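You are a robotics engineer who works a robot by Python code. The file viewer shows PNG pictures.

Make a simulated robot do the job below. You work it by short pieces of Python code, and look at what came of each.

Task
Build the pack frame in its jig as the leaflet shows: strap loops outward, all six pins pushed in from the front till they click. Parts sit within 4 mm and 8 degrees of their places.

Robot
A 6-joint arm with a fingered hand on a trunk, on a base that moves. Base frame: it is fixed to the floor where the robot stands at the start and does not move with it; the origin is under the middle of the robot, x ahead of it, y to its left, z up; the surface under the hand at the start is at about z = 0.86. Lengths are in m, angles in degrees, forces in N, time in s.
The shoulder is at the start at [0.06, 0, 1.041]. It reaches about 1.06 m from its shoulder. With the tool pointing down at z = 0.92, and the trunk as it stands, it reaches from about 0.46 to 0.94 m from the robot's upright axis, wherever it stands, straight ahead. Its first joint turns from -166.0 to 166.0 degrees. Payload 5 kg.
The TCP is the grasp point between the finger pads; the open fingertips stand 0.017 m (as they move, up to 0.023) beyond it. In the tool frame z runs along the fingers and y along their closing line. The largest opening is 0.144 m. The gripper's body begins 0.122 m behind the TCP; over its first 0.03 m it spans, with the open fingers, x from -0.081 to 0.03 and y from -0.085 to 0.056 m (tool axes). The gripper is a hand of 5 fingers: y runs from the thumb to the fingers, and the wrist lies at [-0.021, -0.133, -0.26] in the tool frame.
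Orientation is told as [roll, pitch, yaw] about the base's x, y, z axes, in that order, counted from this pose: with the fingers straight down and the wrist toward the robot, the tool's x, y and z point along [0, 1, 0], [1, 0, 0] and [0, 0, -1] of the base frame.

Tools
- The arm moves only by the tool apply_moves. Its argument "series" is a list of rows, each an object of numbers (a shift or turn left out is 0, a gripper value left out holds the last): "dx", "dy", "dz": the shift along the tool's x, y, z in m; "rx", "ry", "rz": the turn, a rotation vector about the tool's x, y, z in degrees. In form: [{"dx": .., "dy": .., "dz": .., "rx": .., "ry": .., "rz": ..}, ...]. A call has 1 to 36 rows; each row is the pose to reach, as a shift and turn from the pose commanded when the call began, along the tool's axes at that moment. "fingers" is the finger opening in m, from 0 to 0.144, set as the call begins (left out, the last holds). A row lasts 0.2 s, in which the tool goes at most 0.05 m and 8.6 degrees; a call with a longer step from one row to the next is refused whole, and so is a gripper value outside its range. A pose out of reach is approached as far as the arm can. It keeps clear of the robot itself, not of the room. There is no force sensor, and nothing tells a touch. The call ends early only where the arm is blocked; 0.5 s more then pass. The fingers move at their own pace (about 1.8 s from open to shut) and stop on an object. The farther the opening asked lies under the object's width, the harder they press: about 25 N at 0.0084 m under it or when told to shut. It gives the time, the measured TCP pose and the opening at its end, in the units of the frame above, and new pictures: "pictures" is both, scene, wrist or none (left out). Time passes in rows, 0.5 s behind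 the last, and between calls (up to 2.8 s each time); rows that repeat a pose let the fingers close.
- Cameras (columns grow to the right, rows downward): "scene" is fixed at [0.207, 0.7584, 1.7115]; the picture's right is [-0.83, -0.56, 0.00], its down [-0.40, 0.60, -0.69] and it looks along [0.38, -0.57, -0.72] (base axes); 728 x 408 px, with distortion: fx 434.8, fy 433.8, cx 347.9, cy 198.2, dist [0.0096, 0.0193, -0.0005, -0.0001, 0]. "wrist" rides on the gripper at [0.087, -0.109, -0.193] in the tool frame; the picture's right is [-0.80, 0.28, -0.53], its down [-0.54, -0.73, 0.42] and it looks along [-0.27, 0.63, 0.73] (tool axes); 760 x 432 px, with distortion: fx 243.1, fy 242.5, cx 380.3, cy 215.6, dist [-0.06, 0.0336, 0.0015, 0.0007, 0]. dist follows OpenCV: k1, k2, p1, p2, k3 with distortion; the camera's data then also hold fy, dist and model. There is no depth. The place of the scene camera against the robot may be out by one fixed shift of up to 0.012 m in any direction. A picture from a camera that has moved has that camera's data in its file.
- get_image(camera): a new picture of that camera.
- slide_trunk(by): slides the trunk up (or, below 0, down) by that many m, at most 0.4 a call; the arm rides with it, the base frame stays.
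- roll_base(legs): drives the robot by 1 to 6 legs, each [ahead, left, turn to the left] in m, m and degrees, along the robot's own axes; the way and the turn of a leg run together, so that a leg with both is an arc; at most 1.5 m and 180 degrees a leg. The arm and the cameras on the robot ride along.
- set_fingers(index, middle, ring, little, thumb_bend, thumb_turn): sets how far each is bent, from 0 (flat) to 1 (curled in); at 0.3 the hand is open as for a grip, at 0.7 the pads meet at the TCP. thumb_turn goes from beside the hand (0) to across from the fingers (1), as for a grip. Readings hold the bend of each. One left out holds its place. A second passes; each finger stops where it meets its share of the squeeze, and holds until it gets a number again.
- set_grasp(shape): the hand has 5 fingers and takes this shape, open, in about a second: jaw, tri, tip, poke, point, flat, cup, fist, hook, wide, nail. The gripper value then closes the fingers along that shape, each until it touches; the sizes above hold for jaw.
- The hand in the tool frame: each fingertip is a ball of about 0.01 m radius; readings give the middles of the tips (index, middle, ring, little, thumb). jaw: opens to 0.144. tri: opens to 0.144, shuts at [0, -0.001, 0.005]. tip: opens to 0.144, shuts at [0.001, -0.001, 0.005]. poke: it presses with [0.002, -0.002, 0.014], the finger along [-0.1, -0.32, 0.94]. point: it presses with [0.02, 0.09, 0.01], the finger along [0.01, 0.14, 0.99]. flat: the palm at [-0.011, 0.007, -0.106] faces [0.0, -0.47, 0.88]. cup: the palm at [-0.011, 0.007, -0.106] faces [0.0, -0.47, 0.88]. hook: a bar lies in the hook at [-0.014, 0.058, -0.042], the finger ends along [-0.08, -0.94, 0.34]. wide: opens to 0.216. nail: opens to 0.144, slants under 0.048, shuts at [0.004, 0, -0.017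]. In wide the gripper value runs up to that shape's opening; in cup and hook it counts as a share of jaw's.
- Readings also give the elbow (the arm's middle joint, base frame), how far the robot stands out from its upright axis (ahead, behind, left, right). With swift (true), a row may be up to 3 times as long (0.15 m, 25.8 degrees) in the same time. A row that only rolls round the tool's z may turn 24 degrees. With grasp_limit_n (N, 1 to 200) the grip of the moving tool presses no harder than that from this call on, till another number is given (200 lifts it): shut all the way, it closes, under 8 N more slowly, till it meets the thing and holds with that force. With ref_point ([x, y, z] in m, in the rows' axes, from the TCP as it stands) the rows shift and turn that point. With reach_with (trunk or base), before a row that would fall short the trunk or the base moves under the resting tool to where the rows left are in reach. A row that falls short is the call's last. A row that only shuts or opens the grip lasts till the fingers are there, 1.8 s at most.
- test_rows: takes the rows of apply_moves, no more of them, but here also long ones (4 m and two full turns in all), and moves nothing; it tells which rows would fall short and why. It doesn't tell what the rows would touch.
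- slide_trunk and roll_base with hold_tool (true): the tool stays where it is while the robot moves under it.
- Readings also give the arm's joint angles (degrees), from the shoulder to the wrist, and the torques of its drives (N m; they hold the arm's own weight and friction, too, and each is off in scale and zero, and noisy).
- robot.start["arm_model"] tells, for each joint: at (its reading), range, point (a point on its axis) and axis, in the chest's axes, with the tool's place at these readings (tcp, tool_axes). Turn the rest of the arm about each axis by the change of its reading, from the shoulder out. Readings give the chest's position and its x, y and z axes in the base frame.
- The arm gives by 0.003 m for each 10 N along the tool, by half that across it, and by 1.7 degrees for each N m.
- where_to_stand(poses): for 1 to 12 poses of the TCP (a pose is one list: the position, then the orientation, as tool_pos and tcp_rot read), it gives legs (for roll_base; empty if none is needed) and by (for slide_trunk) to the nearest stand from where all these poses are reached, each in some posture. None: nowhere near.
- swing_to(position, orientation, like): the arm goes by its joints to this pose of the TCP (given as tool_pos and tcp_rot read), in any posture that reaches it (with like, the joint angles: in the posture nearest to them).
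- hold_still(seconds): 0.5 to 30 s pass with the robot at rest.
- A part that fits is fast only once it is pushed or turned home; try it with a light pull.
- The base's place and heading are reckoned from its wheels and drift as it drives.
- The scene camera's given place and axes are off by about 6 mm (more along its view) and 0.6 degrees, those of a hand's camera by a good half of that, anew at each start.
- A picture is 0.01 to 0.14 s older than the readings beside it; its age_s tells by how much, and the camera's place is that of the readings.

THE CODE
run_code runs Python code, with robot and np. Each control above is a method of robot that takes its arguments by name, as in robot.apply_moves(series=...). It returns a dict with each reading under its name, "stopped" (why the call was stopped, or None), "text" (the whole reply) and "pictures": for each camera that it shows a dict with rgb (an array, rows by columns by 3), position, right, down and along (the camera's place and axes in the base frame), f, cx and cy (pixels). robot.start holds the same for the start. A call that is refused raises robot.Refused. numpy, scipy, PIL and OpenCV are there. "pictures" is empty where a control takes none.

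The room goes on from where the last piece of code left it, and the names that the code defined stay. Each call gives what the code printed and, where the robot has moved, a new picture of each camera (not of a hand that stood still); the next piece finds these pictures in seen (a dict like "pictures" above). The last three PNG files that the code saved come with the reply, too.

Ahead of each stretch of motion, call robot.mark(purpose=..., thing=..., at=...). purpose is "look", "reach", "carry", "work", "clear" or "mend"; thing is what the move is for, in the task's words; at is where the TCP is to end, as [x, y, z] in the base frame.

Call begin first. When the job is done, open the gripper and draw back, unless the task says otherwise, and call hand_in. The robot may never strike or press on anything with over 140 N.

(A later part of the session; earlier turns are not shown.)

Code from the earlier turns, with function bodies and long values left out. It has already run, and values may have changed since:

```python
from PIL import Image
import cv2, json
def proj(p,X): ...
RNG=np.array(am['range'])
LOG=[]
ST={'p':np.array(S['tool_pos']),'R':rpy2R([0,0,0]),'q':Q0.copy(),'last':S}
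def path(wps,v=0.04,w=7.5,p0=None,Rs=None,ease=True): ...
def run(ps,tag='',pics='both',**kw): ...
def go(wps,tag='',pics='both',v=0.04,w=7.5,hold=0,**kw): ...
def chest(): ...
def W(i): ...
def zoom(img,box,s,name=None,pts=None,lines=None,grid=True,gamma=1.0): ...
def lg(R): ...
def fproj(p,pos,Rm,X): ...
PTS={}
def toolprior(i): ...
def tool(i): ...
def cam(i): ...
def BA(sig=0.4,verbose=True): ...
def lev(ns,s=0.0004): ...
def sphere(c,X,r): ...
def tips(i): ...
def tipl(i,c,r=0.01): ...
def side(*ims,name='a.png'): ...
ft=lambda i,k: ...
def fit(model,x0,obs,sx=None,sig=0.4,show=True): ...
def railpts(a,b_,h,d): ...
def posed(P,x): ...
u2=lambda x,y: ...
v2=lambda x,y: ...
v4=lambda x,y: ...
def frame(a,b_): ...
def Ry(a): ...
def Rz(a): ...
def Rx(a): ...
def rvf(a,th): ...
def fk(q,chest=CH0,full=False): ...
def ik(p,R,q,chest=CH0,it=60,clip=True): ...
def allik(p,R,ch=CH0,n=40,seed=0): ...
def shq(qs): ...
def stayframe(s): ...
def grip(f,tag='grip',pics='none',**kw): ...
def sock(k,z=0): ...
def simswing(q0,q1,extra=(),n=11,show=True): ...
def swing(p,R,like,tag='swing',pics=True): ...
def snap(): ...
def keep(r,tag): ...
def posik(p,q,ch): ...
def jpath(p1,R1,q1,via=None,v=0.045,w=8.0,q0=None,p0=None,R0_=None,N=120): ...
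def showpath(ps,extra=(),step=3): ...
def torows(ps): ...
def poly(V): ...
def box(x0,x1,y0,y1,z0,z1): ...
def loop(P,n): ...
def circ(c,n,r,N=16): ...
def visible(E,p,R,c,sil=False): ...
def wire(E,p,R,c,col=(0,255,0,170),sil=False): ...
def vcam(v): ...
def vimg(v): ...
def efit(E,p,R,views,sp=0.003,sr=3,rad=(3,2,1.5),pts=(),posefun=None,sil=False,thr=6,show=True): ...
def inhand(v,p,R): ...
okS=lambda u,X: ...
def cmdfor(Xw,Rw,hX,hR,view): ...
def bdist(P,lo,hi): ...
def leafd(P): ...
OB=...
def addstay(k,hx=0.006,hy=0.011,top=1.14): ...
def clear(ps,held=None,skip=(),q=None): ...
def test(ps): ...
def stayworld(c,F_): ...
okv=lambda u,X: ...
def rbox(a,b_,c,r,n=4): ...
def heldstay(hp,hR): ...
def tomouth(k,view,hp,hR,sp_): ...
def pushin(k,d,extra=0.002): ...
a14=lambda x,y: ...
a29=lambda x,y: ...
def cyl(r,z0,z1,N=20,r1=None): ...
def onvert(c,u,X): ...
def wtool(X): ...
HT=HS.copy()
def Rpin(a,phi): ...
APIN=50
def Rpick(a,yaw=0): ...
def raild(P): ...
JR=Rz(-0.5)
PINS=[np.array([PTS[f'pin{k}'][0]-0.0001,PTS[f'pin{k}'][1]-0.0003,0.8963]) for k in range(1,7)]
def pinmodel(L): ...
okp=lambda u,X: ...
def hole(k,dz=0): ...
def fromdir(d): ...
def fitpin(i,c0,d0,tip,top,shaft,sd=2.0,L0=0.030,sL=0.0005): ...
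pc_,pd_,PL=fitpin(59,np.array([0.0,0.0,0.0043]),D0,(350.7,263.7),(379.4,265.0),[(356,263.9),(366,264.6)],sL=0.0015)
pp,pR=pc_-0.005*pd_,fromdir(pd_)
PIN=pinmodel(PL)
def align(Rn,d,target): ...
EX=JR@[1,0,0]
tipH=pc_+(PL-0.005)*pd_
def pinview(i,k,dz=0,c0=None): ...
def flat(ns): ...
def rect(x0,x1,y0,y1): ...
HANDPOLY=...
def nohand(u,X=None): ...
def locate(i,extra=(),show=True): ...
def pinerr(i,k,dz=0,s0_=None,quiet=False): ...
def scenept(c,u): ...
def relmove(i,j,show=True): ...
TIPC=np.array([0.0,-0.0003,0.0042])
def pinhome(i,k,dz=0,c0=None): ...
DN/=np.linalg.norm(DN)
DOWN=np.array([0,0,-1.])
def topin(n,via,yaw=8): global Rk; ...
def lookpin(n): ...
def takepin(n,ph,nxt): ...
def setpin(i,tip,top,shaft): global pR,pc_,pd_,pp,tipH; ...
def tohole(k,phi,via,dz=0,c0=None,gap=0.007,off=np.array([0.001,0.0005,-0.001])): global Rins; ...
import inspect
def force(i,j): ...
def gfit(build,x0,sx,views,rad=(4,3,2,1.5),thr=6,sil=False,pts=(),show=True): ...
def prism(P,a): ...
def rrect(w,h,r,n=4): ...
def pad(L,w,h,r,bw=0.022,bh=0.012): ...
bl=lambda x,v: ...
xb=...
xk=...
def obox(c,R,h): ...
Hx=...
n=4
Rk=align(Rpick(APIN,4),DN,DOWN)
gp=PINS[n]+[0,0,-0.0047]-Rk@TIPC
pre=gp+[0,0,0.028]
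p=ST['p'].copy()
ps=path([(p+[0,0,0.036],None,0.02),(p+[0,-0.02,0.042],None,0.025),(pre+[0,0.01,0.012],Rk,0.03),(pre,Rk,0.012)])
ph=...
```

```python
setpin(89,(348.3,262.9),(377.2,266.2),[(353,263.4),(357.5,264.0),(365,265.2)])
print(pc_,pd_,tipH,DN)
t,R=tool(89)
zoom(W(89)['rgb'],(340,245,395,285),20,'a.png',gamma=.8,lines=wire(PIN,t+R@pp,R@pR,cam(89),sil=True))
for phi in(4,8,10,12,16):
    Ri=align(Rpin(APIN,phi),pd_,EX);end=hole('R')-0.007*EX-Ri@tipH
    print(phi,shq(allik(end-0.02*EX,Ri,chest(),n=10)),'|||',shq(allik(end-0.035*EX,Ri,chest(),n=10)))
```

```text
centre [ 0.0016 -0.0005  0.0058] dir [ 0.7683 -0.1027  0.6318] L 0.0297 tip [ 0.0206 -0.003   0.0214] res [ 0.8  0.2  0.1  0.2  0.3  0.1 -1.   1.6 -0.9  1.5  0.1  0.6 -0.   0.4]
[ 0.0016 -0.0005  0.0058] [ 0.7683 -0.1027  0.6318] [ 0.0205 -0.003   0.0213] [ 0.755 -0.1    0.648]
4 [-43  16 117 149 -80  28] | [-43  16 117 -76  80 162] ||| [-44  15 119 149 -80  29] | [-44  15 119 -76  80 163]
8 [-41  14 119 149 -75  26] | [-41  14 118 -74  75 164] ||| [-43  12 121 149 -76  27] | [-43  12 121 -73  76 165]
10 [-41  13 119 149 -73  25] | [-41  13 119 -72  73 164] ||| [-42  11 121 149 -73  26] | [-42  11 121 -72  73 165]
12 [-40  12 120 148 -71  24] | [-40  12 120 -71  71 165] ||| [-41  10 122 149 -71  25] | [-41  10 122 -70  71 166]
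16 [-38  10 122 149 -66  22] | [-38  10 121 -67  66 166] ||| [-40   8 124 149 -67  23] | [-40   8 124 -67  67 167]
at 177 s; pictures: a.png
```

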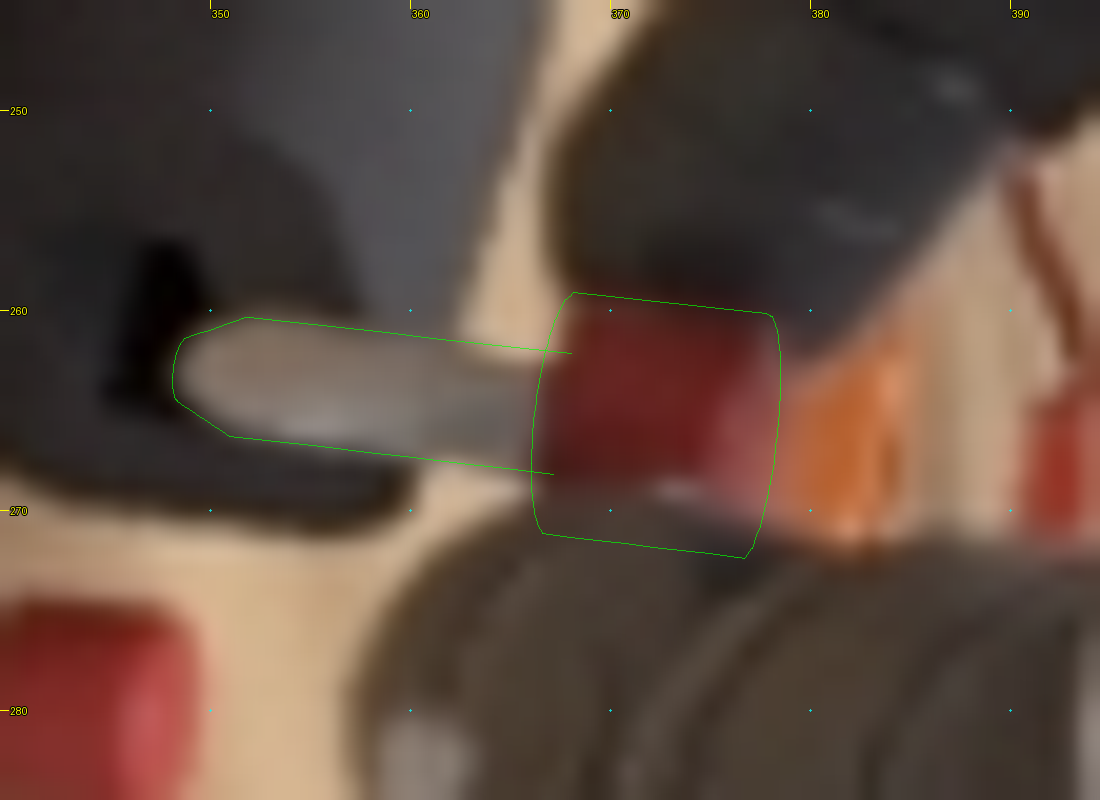

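```python
print(RNG[6])
phi=8;Rins=align(Rpin(APIN,phi),pd_,EX);end=hole('R')-0.007*EX-Rins@tipH+np.array([0.001,0.0005,-0.0003]);pre=end-0.02*EX
q1=[q for q in allik(pre,Rins,chest()) if q[5]>0][0]
ps,qq=jpath(pre,Rins,q1,via=[[0.56,-0.10,1.0],[0.535,0.15,0.98]],w=8.0);ps+=[(pre+EX*d,Rins) for d in(0.009,0.016,0.02)];qs=clear(ps,[[*tipH,0.004]]);print(qs[:,6].max());test(ps)
```

```text
[-172.  172.]
rows 21 ikerr 0.0 qend [-40.  16.   0. 115. -74.  75. 162.] maxstep 7.0 clear(d,row,sphere) {'table': (0.036, 20, 0), 'rail': (0.002, 20, 24), 'tray': (0.006, 0, 24), 'stayR': (0.007, 20, 24), 'brown': (0.047, 5, 24), 'black': (0.038, 0, 0)}
163.80070282246916
every row is in reach
at 177 s; pictures: scene, wrist
```

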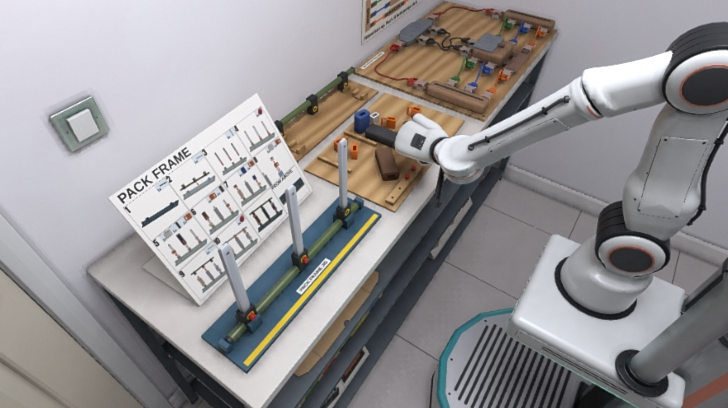

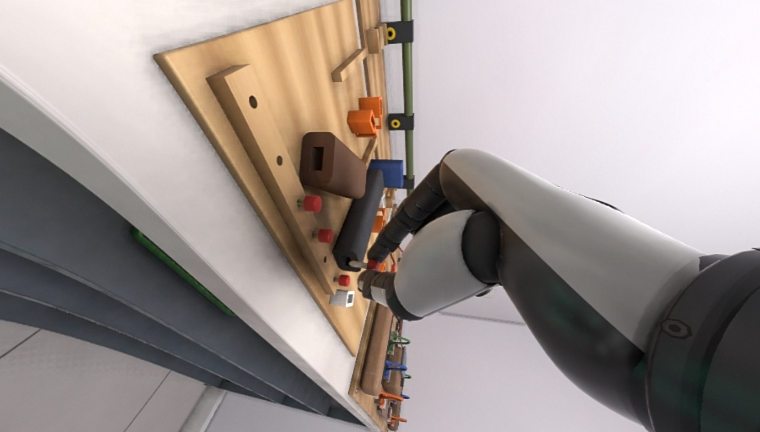

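```python
robot.mark(purpose='carry',thing='right lower pin',at=end.tolist())
r=run(ps,'prePinR',pics='both');e=pinerr(len(LOG)-1,'R')
```

```text
#90 t=181.2 stop=None pos=[0.5866, 0.1729, 0.922] rot=[38.4, 7.8, -96.6] err_mm=[-0.2 -1.2  2.3] err_deg=[-0.1   0.22 -0.12] open=0.0106 q=[-39.6, 15.8, 0.0, 115.6, -73.6, 74.9, 161.9] tq=[-0.03, -21.63, 0.57, -12.07, -2.02, 0.51, -0.22] chest=[0.0011, 0.0017, 1.0408]
socket [0.6329 0.1731 0.9166] tip-hole mm [-6.4 -0.9  1.8] dir [ 1.     -0.0021 -0.0047]
at 181 s; pictures: scene, wrist, a.png
```

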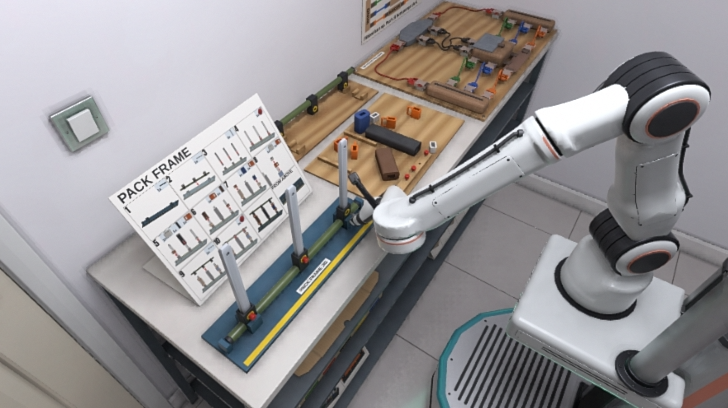

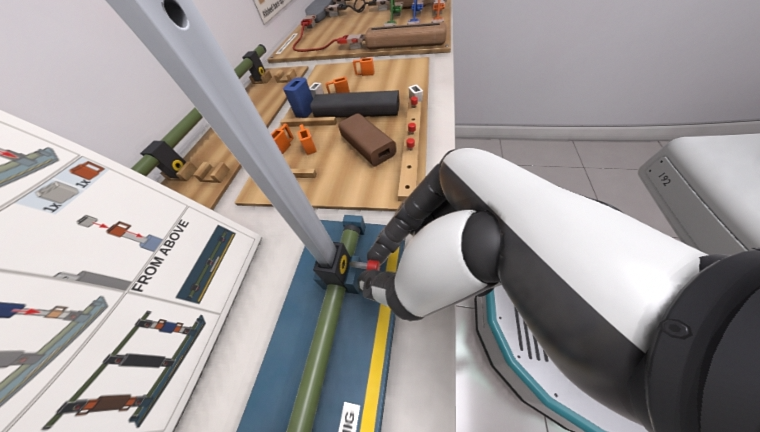

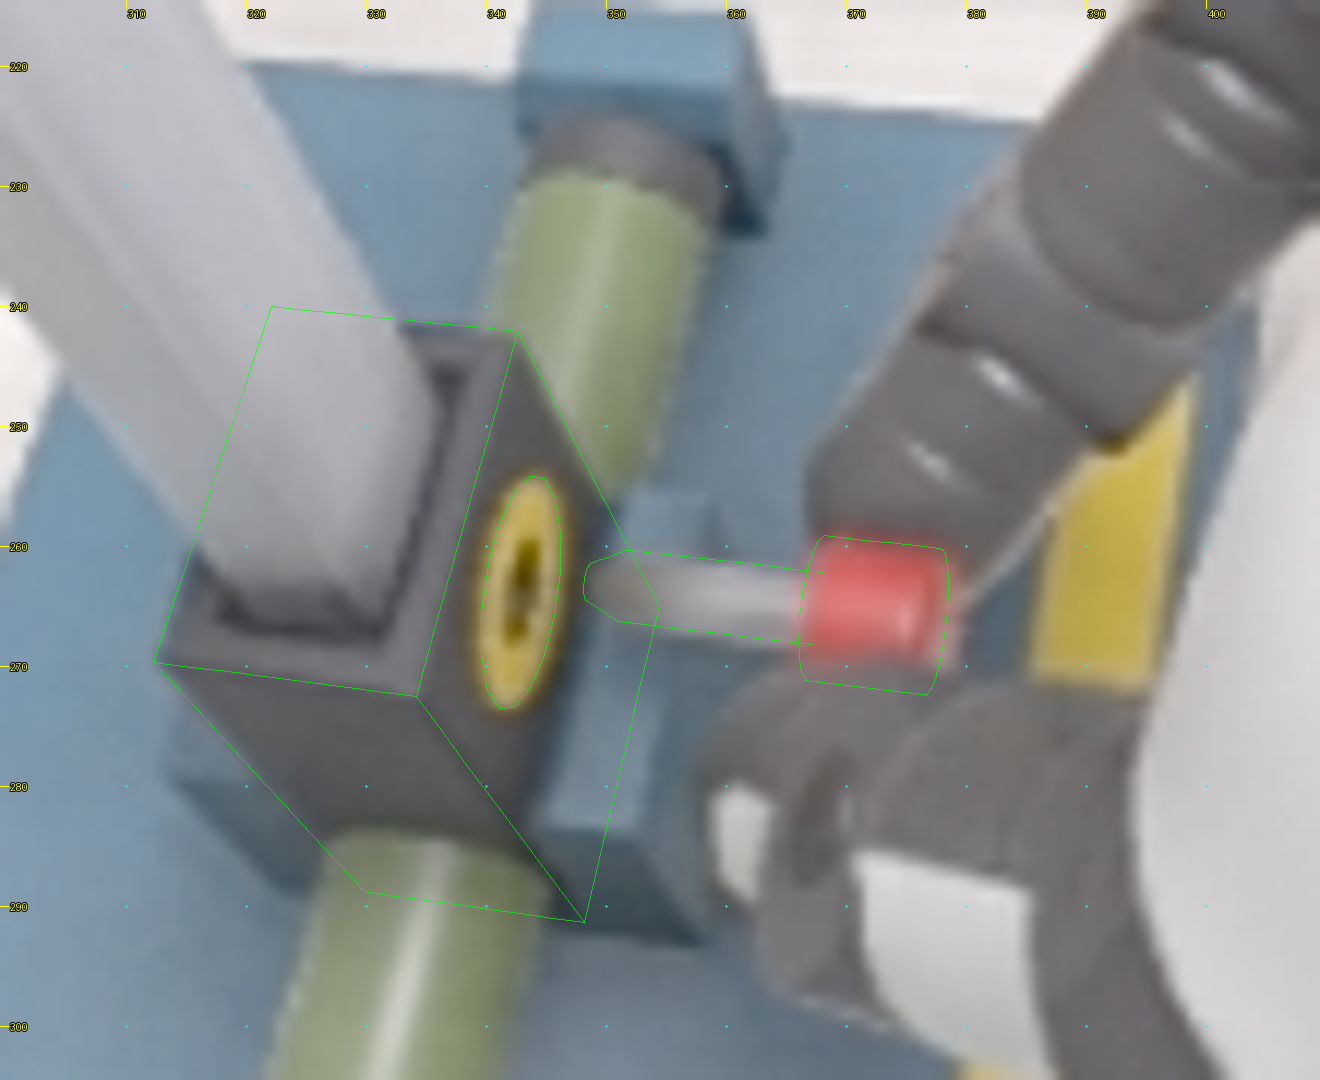

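```python
robot.mark(purpose='work',thing='right lower pin',at=(ST['p']+0.015*EX).tolist())
p=ST['p'].copy()
r=go([(p+JR@[0.0058,0.0006,-0.0018],None,0.004)],'mouthPR',pics='wrist')
e=pinerr(len(LOG)-1,'R')
```

```text
#91 t=182.0 stop=None pos=[0.592, 0.1722, 0.9182] rot=[38.4, 7.8, -96.6] err_mm=[-0.6 -2.4  0.3] err_deg=[-0.1   0.22 -0.12] open=0.0104 q=[-39.2, 16.6, 0.0, 114.8, -73.8, 74.6, 162.0] tq=[-0.92, -21.79, 0.67, -12.41, -2.03, 0.54, -0.2] chest=[0.0011, 0.0017, 1.0408]
socket [0.6328 0.1735 0.9165] tip-hole mm [-0.5 -0.7 -2.1] dir [ 1.     -0.0024 -0.0044]
at 182 s; pictures: scene, wrist, a.png
```

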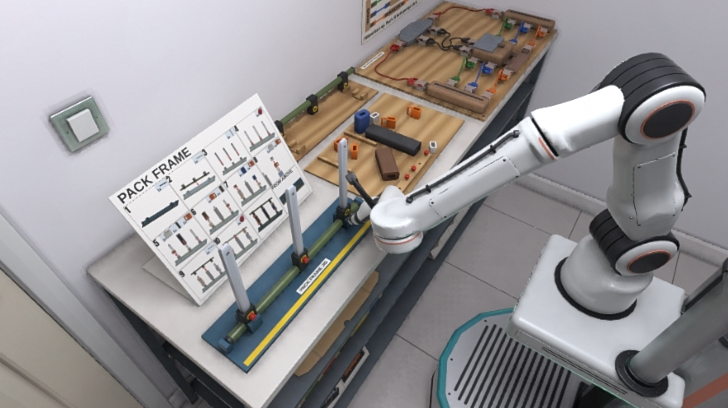

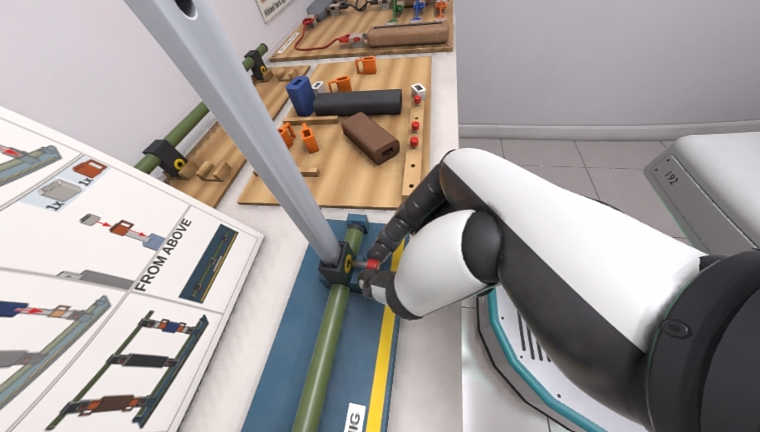

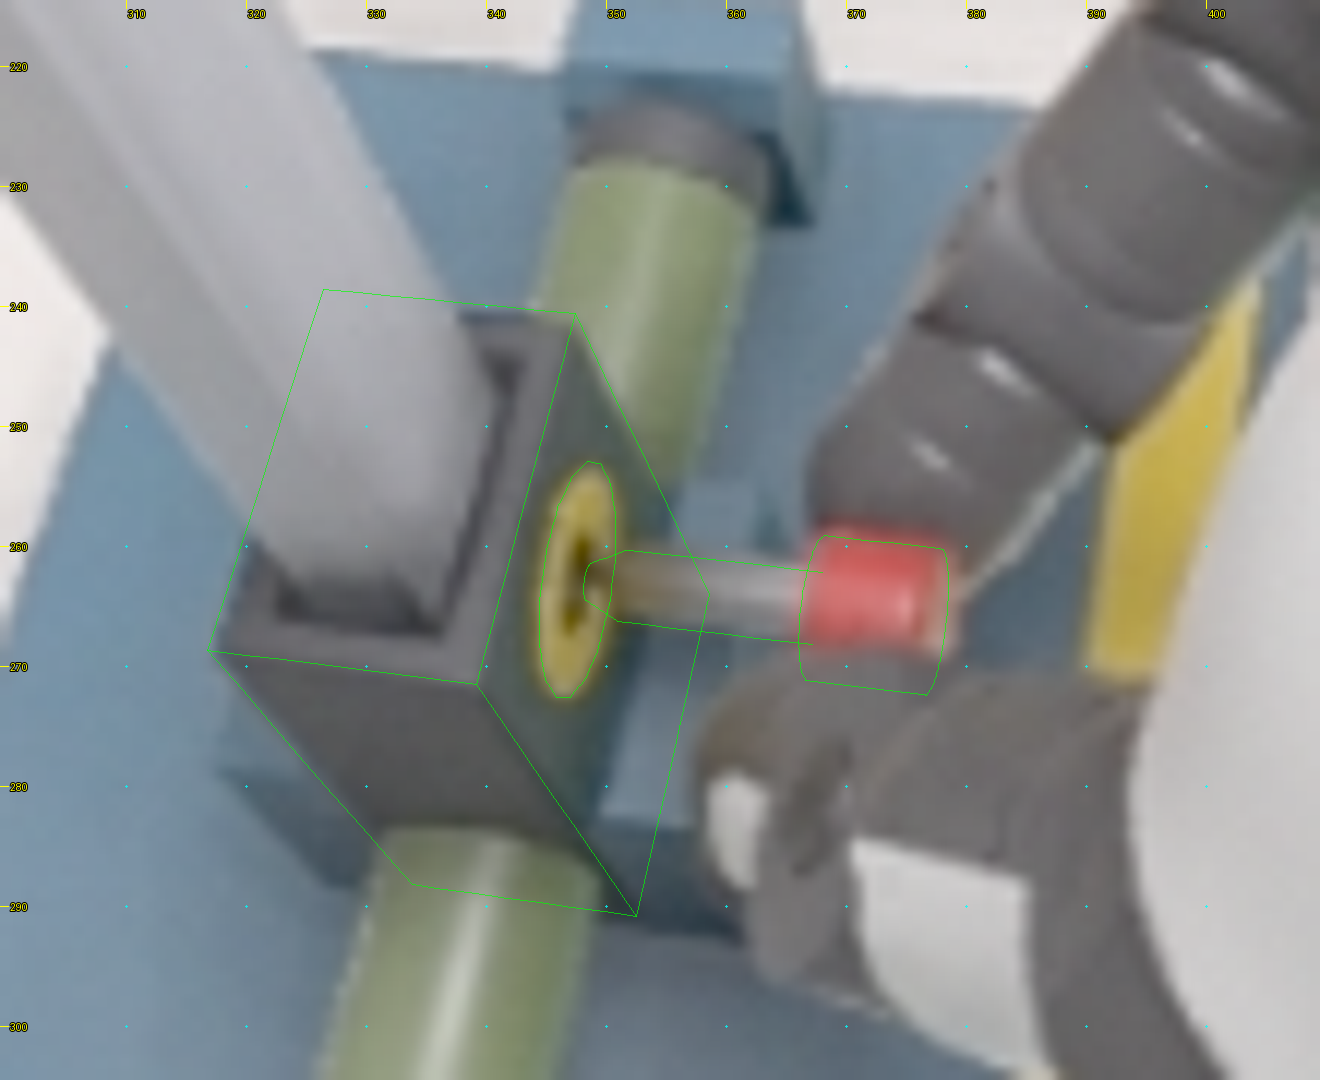

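```python
p=ST['p'].copy()
r=go([(p+JR@[0.0003,0.0008,0.0014],None,0.002),(p+JR@[0.0025,0.0008,0.0014],None,0.0025),(p+JR@[0.0105,0.0008,0.0012],None,0.0035)],'inPR',pics='wrist')
e=pinerr(len(LOG)-1,'R');print(force(len(LOG)-1,90))
```

```text
#92 t=183.5 stop=None pos=[0.601, 0.1741, 0.9209] rot=[38.4, 7.8, -96.5] err_mm=[-2.1 -1.2  1.8] err_deg=[-0.1   0.22 -0.02] open=0.0098 q=[-38.6, 17.6, 0.0, 113.2, -73.8, 74.6, 161.0] tq=[-0.19, -22.85, 0.91, -13.3, -2.5, 0.2, -0.24] chest=[0.0009, 0.0017, 1.0408]
socket [0.6344 0.1731 0.9168] tip-hole mm [7.5 0.8 0.3] dir [ 1.     -0.0022 -0.0041]
(array([1.2675, 0.7391, 1.739 ]), array([-0.02,  0.12, -0.34, -0.09, -0.  ,  0.01,  0.1 ]))
at 183 s; pictures: scene, wrist, a.png
```

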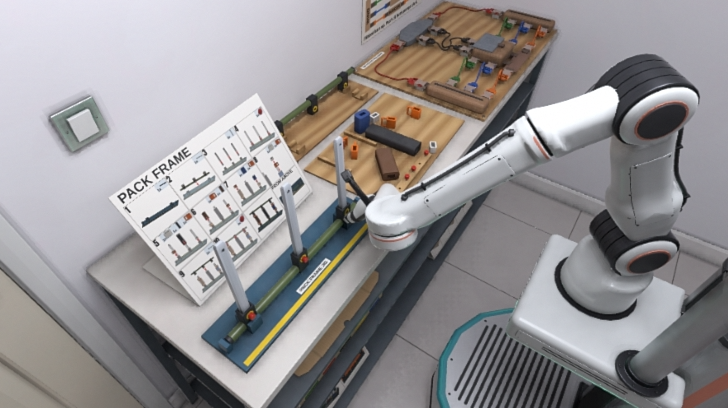

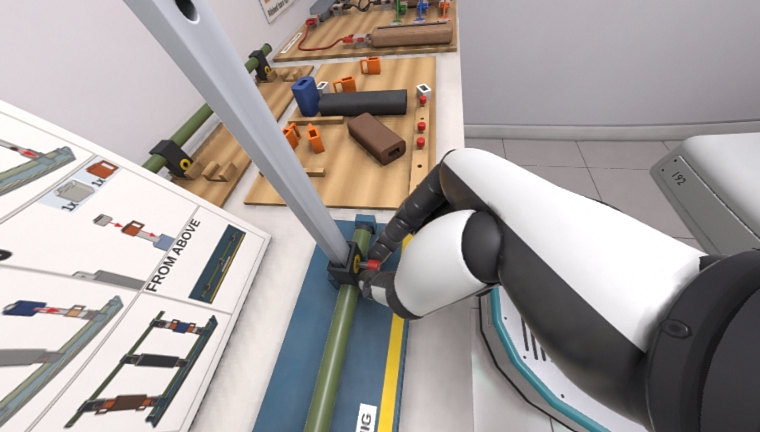

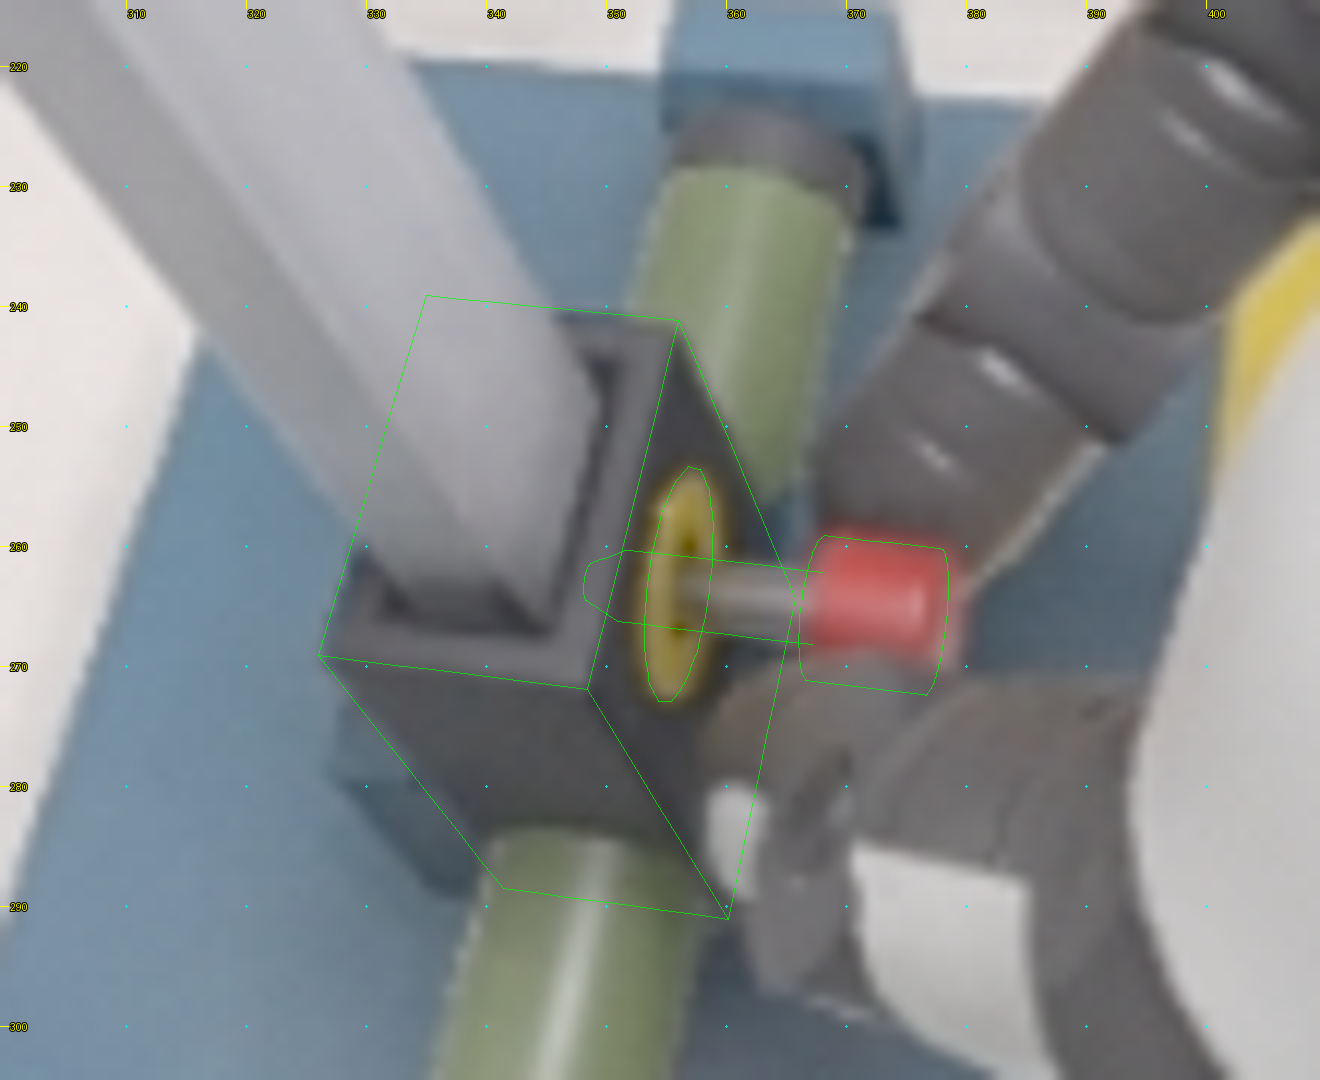

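```python
p=ST['p'].copy()
r=go([(p+JR@[0.0025,-0.0004,-0.0002],None,0.0025)],'inPR2',pics='wrist')
e=pinerr(len(LOG)-1,'R');print(force(len(LOG)-1,90));Image.open('a.png').save('b.png')
if e[0]>0.0078:
    grip(0.021,'relPR')
    r=go([(ST['p']-0.021*EX,None,0.008)],'behindPR',pics='wrist')
    i=len(LOG)-1;pinhome(i,'R')
```

```text
#93 t=184.4 stop=None pos=[0.6031, 0.1741, 0.9202] rot=[38.4, 7.8, -96.6] err_mm=[-2.5 -0.8  1.3] err_deg=[-0.1   0.22 -0.12] open=0.0113 q=[-38.4, 17.9, 0.0, 112.9, -73.8, 74.6, 160.9] tq=[0.19, -21.79, 0.36, -13.44, -2.64, -0.08, -0.17] chest=[0.0007, 0.0017, 1.0408]
socket [0.6343 0.1733 0.9167] tip-hole mm [ 9.3  0.3 -0.6] dir [ 1.     -0.0033 -0.0044]
(array([ 3.4598,  0.59  , -0.0532]), array([ 0.06, -0.18,  0.21,  0.02,  0.02, -0.02,  0.03]))
#94 t=185.7 stop=None pos=[0.6049, 0.1758, 0.9205] rot=[38.5, 7.8, -96.5] err_mm=[-0.7  0.9  1.6] err_deg=[-0.12  0.12 -0.03] open=0.0221 q=[-38.4, 17.9, 0.0, 112.8, -73.8, 74.5, 160.9] tq=[1.29, -20.74, 0.77, -11.54, -1.82, 0.51, -0.2] chest=[0.001, 0.0018, 1.0408]
   tips [0.0012, 0.0168, 0.0044] [-0.0116, -0.0034, -0.0818] [-0.0009, -0.0208, 0.0033]
#95 t=187.0 stop=None pos=[0.5829, 0.1748, 0.9183] rot=[38.5, 7.9, -96.5] err_mm=[-1.7 -0.3 -0.6] err_deg=[-0.02  0.11 -0.03] open=0.0191 q=[-40.0, 15.7, 0.0, 116.0, -73.7, 74.9, 162.5] tq=[0.05, -20.46, 0.88, -13.09, -1.98, 0.64, -0.25] chest=[0.001, 0.0017, 1.0408]
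tips from face mm [-36.143    0.1241  -0.6757]
at 187 s; pictures: scene, wrist, b.png, a.png
```

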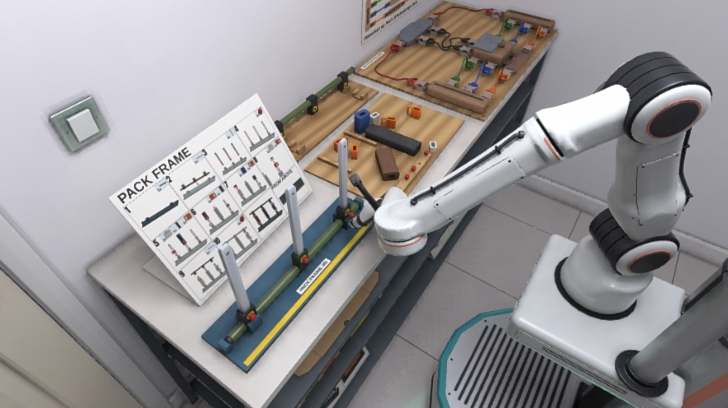

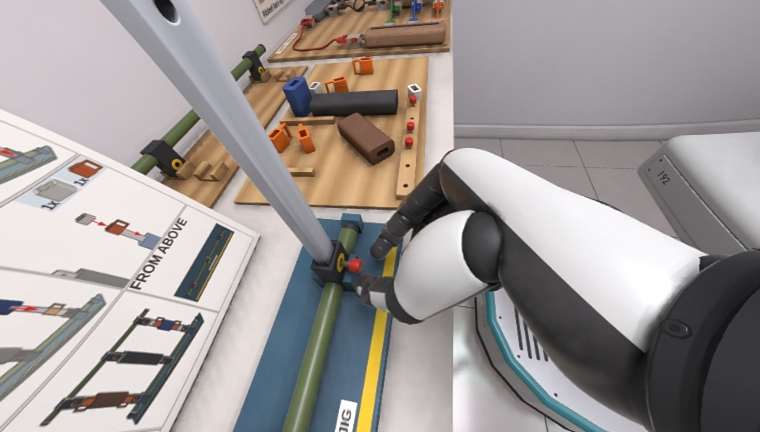

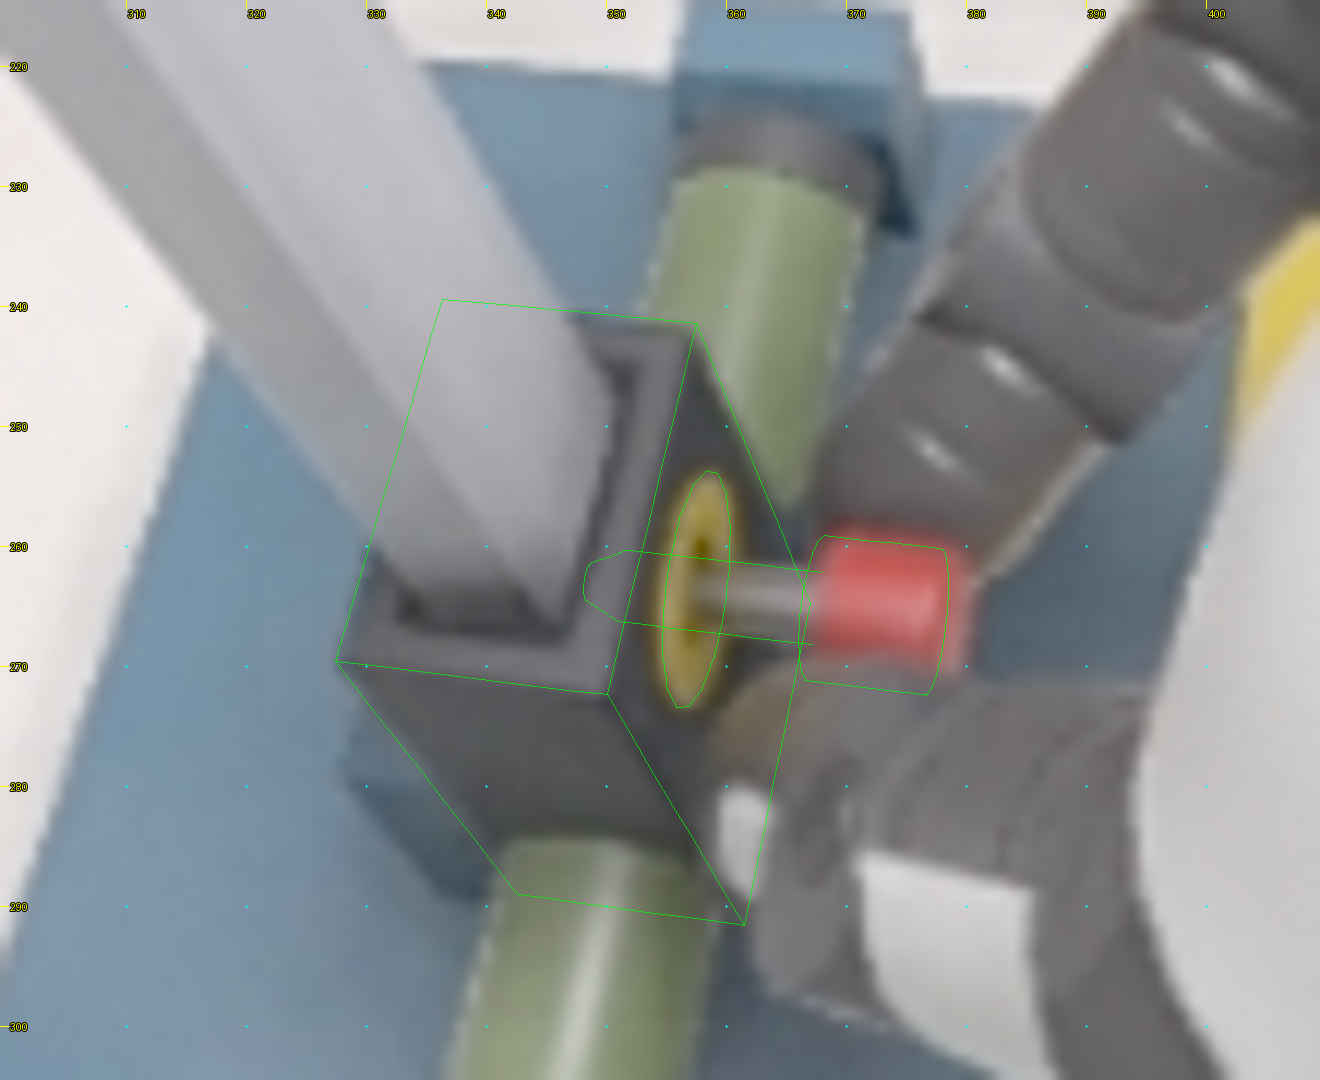

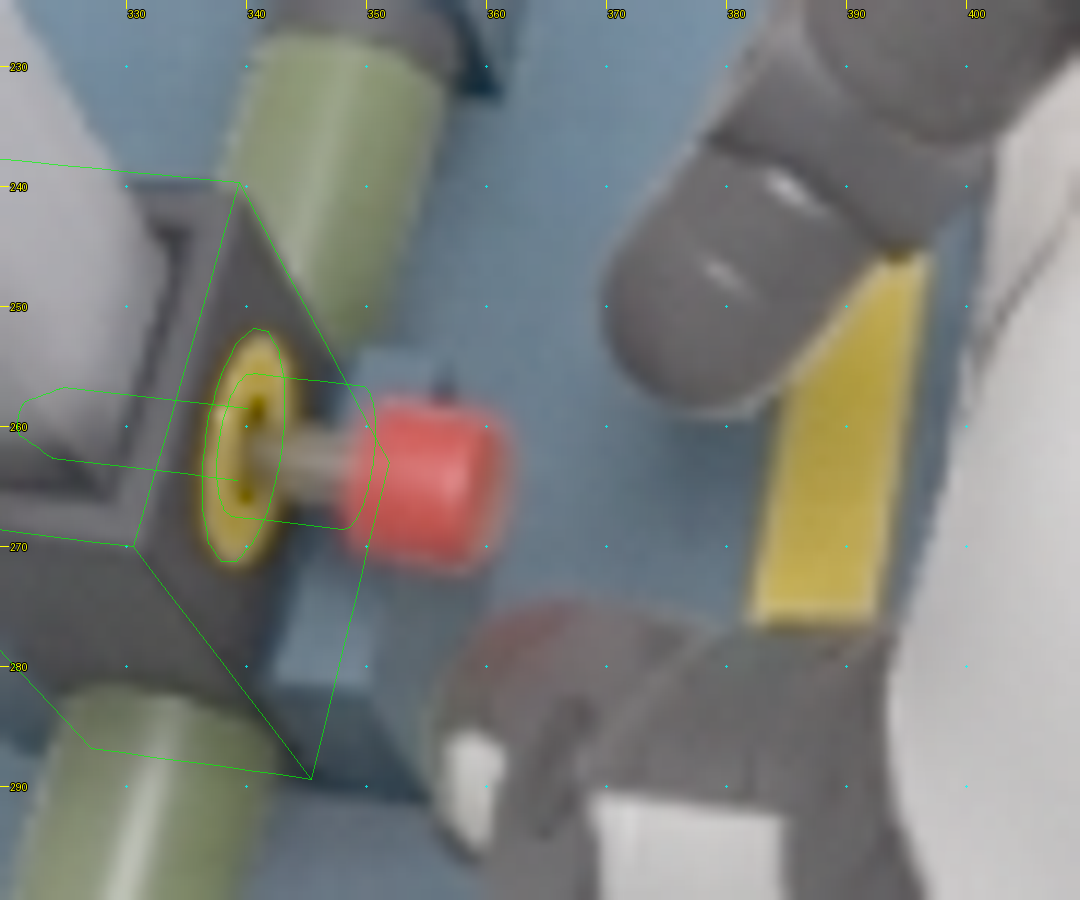

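```python
grip(0.0,'closePR',grasp_limit_n=12)
p=ST['p'].copy()
robot.mark(purpose='work',thing='right lower pin',at=(p+0.018*EX).tolist())
r=go([(p+JR@[0.005,0.0008,-0.0005],None,0.005),(p+JR@[0.016,0.0008,0.0003],None,0.004),(p+JR@[0.0255,0.001,0.0003],None,0.004)],'pushPR',pics='wrist')
i=len(LOG)-1;pinhome(i,'R');print(force(i,i-1),r['fingertips'])
```

```text
#96 t=188.1 stop=None pos=[0.5831, 0.1747, 0.9182] rot=[38.4, 7.6, -96.5] err_mm=[-1.5 -0.4 -0.7] err_deg=[-0.3   0.24 -0.02] open=0.0 q=[-39.9, 15.8, 0.0, 115.9, -73.7, 74.9, 162.4] tq=[0.0, -21.06, 0.53, -12.38, -2.07, 0.59, -0.24] chest=[0.001, 0.0017, 1.0408]
   tips [0.002, 0.0079, 0.0059] [-0.0115, -0.0047, -0.0671] [0.0002, -0.0101, 0.0043]
#97 t=190.3 stop=None pos=[0.6014, 0.1741, 0.9195] rot=[38.1, 7.7, -96.9] err_mm=[-8.7 -1.8  0.3] err_deg=[-0.17  0.53 -0.38] open=0.0 q=[-38.4, 18.0, 0.0, 112.7, -73.5, 74.9, 160.6] tq=[2.05, -23.46, 0.65, -18.35, -4.95, -2.45, 0.25] chest=[-0.0006, 0.0007, 1.0418]
tips from face mm [-18.3531  -0.5784  -1.0045]
(array([17.3143,  2.2757, -0.9237]), array([-0.29,  1.08, -0.12, -0.35, -0.07,  0.1 , -0.09])) [[0.0024, 0.0045, 0.0056], [-0.0123, -0.0058, -0.0722], [-0.0354, -0.0099, -0.083], [-0.0517, -0.0109, -0.0916], [-0.0012, -0.0128, 0.0046]]
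at 190 s; pictures: scene, wrist, a.png
```

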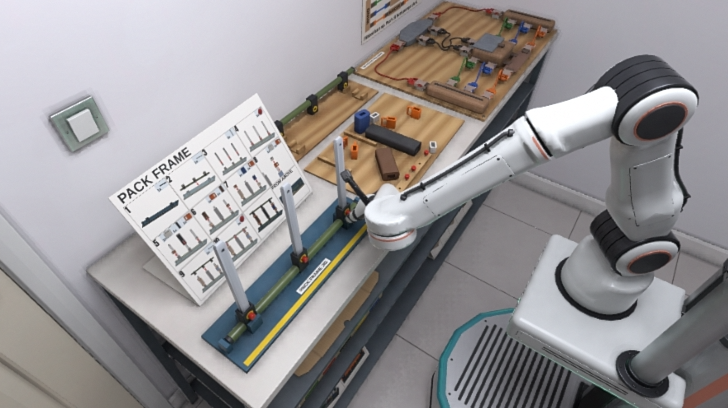

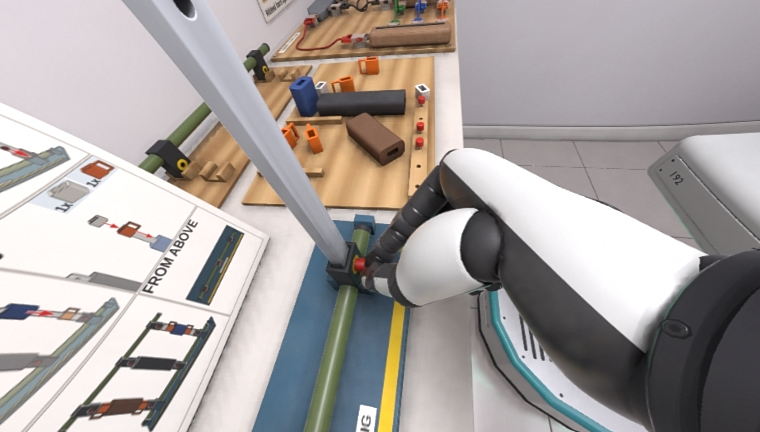

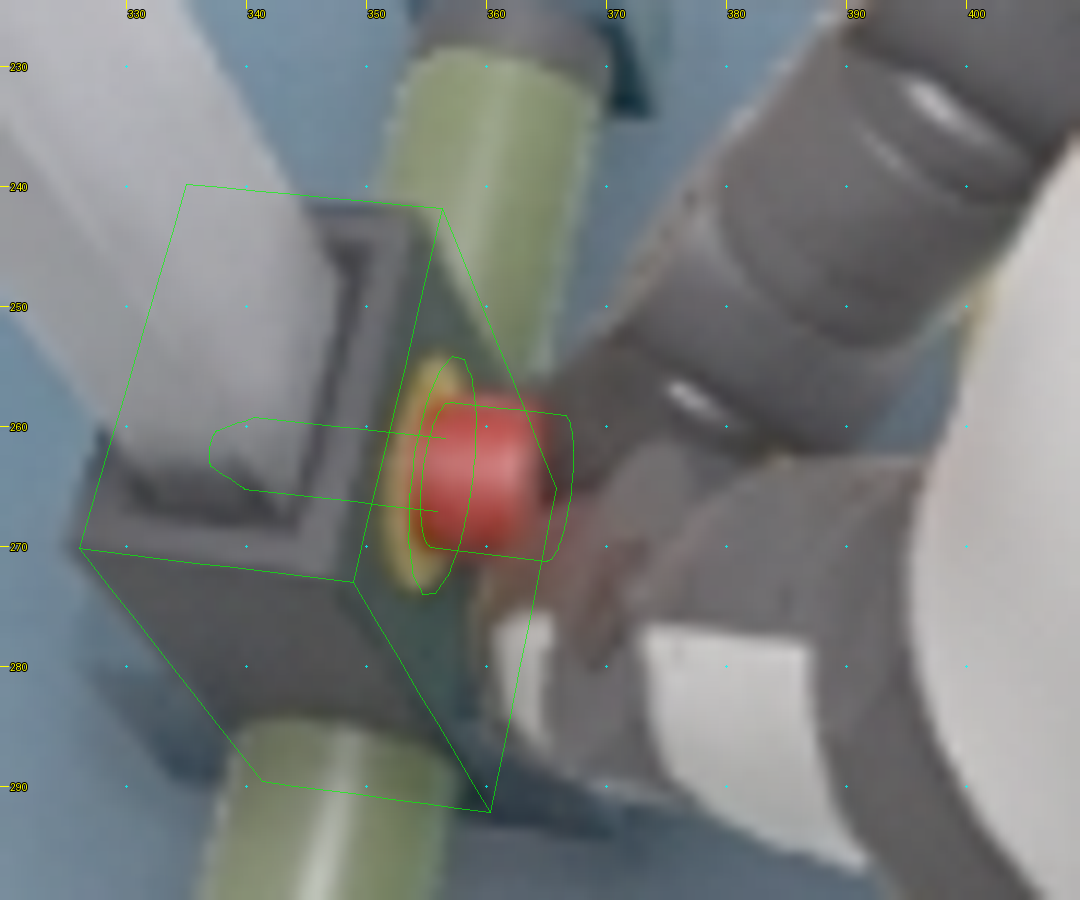

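```python
for i in (90,91,92,93,95): locate(i,show=False)
names=['or1','or2','or3','or4','wh1','wh2','blue']
print({k:np.round(PTS[k],4) for k in names if k in PTS})
allv=[i for i in range(len(LOG)) if 'wrist' in LOG[i]['r']['pictures']]
for k in names:
    out=[]
    for i in allv:
        c=cam(i);X=np.array(PTS[k]);d=X-c['position']
        if d@c['along']/np.linalg.norm(d)<0.55: continue
        u=proj(c,X)
        if 15<u[0]<745 and 15<u[1]<417 and cv2.pointPolygonTest(HANDPOLY,(float(u[0]),float(u[1])),True)<-8: out.append((i,round(float(d@c['along']),2)))
    print(k,sorted(out,key=lambda a:a[1])[:14])
zoom(W(95)['rgb'],(260,50,430,170),8,'a.png',gamma=.8)
```

```text
{'or1': array([ 0.8099, -0.0558,  0.8996]), 'or2': array([ 0.7548, -0.0548,  0.9006]), 'or3': array([ 0.738 , -0.2396,  0.9003]), 'or4': array([ 0.6982, -0.3281,  0.9002]), 'wh1': array([ 0.5767, -0.2094,  0.8915]), 'wh2': array([ 0.7999, -0.2406,  0.8914]), 'blue': array([ 0.8058, -0.1744,  0.9287])}
or1 [(6, 0.16), (4, 0.2), (7, 0.23), (17, 0.25), (15, 0.28), (2, 0.34), (87, 0.35), (86, 0.36), (89, 0.36), (18, 0.38), (97, 0.41), (90, 0.42), (91, 0.42), (92, 0.42)]
or2 [(7, 0.2), (17, 0.26), (15, 0.3), (2, 0.31), (87, 0.31), (86, 0.32), (89, 0.32), (18, 0.39), (84, 0.39), (1, 0.4), (91, 0.4), (93, 0.4), (97, 0.4), (90, 0.41)]
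or3 [(48, 0.11), (49, 0.12), (46, 0.15), (37, 0.17), (39, 0.17), (25, 0.18), (27, 0.18), (40, 0.18), (28, 0.19), (29, 0.19), (30, 0.19), (31, 0.2), (23, 0.21), (36, 0.22)]
or4 [(46, 0.22), (25, 0.24), (27, 0.24), (29, 0.25), (30, 0.25), (28, 0.26), (31, 0.26), (23, 0.27), (26, 0.29), (41, 0.29), (2, 0.35), (17, 0.44), (15, 0.48), (8, 0.5)]
wh1 [(25, 0.2), (37, 0.2), (39, 0.2), (27, 0.21), (40, 0.21), (28, 0.22), (29, 0.22), (23, 0.23), (30, 0.23), (26, 0.25), (36, 0.25), (41, 0.25), (1, 0.34), (91, 0.46)]
wh2 [(48, 0.09), (49, 0.11), (46, 0.14), (37, 0.16), (39, 0.16), (25, 0.17), (27, 0.17), (40, 0.17), (29, 0.18), (30, 0.18), (28, 0.19), (31, 0.19), (23, 0.2), (36, 0.21)]
blue [(37, 0.09), (39, 0.09), (25, 0.1), (40, 0.1), (27, 0.11), (29, 0.11), (30, 0.11), (28, 0.12), (31, 0.12), (23, 0.13), (36, 0.14), (41, 0.14), (26, 0.15), (6, 0.17)]
at 190 s; pictures: a.png
```

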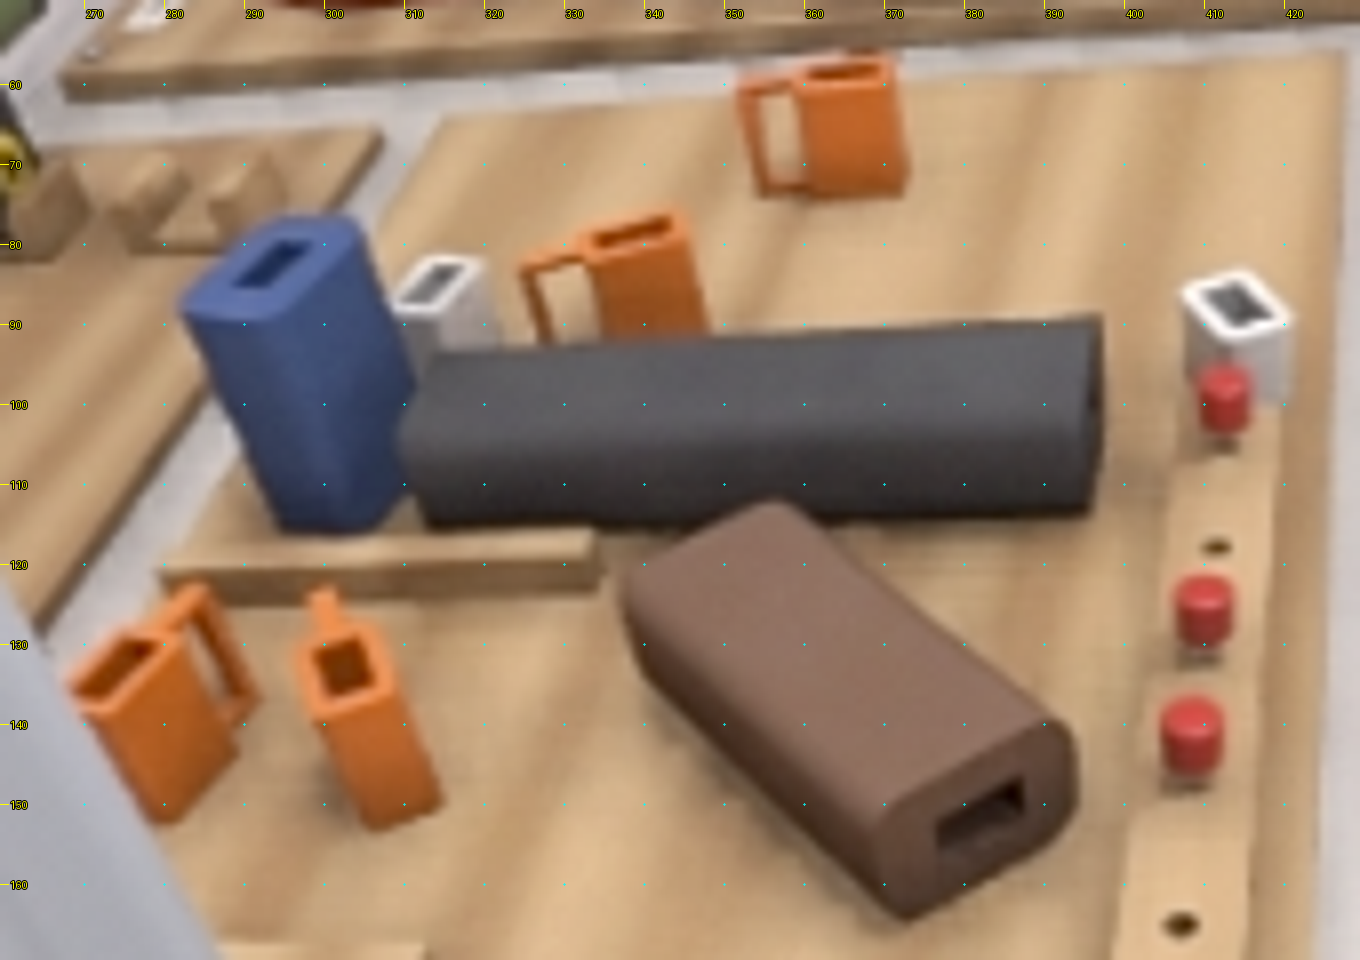

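```python
def crop(v,X,half=0.04,size=420,lines=None,gamma=.8):
    c=vcam(v);X=np.array(X,float);u=proj(c,X);d=(X-c['position'])@c['along'];h=int(half*c['f']/d)+1
    return zoom(vimg(v),(int(u[0])-h,int(u[1])-h,int(u[0])+h,int(u[1])+h),size/(2*h),gamma=gamma,lines=lines)
dz_=np.array([0,0,-0.015])
side(*[crop(v,PTS[k]+dz_) for k,v in(('or3',46),('or3',48),('or3',23),('or4',46))],name='a.png')
side(*[crop(v,PTS[k]+dz_) for k,v in(('wh2',46),('wh1',23),('or1',4),('or2',7))],name='b.png')
side(*[crop(v,PTS[k]+dz_,0.05) for k,v in(('blue',23),('blue',26),('or1',15),('or2',86))],name='c.png')
```

```text
at 190 s; pictures: a.png, b.png, c.png
```

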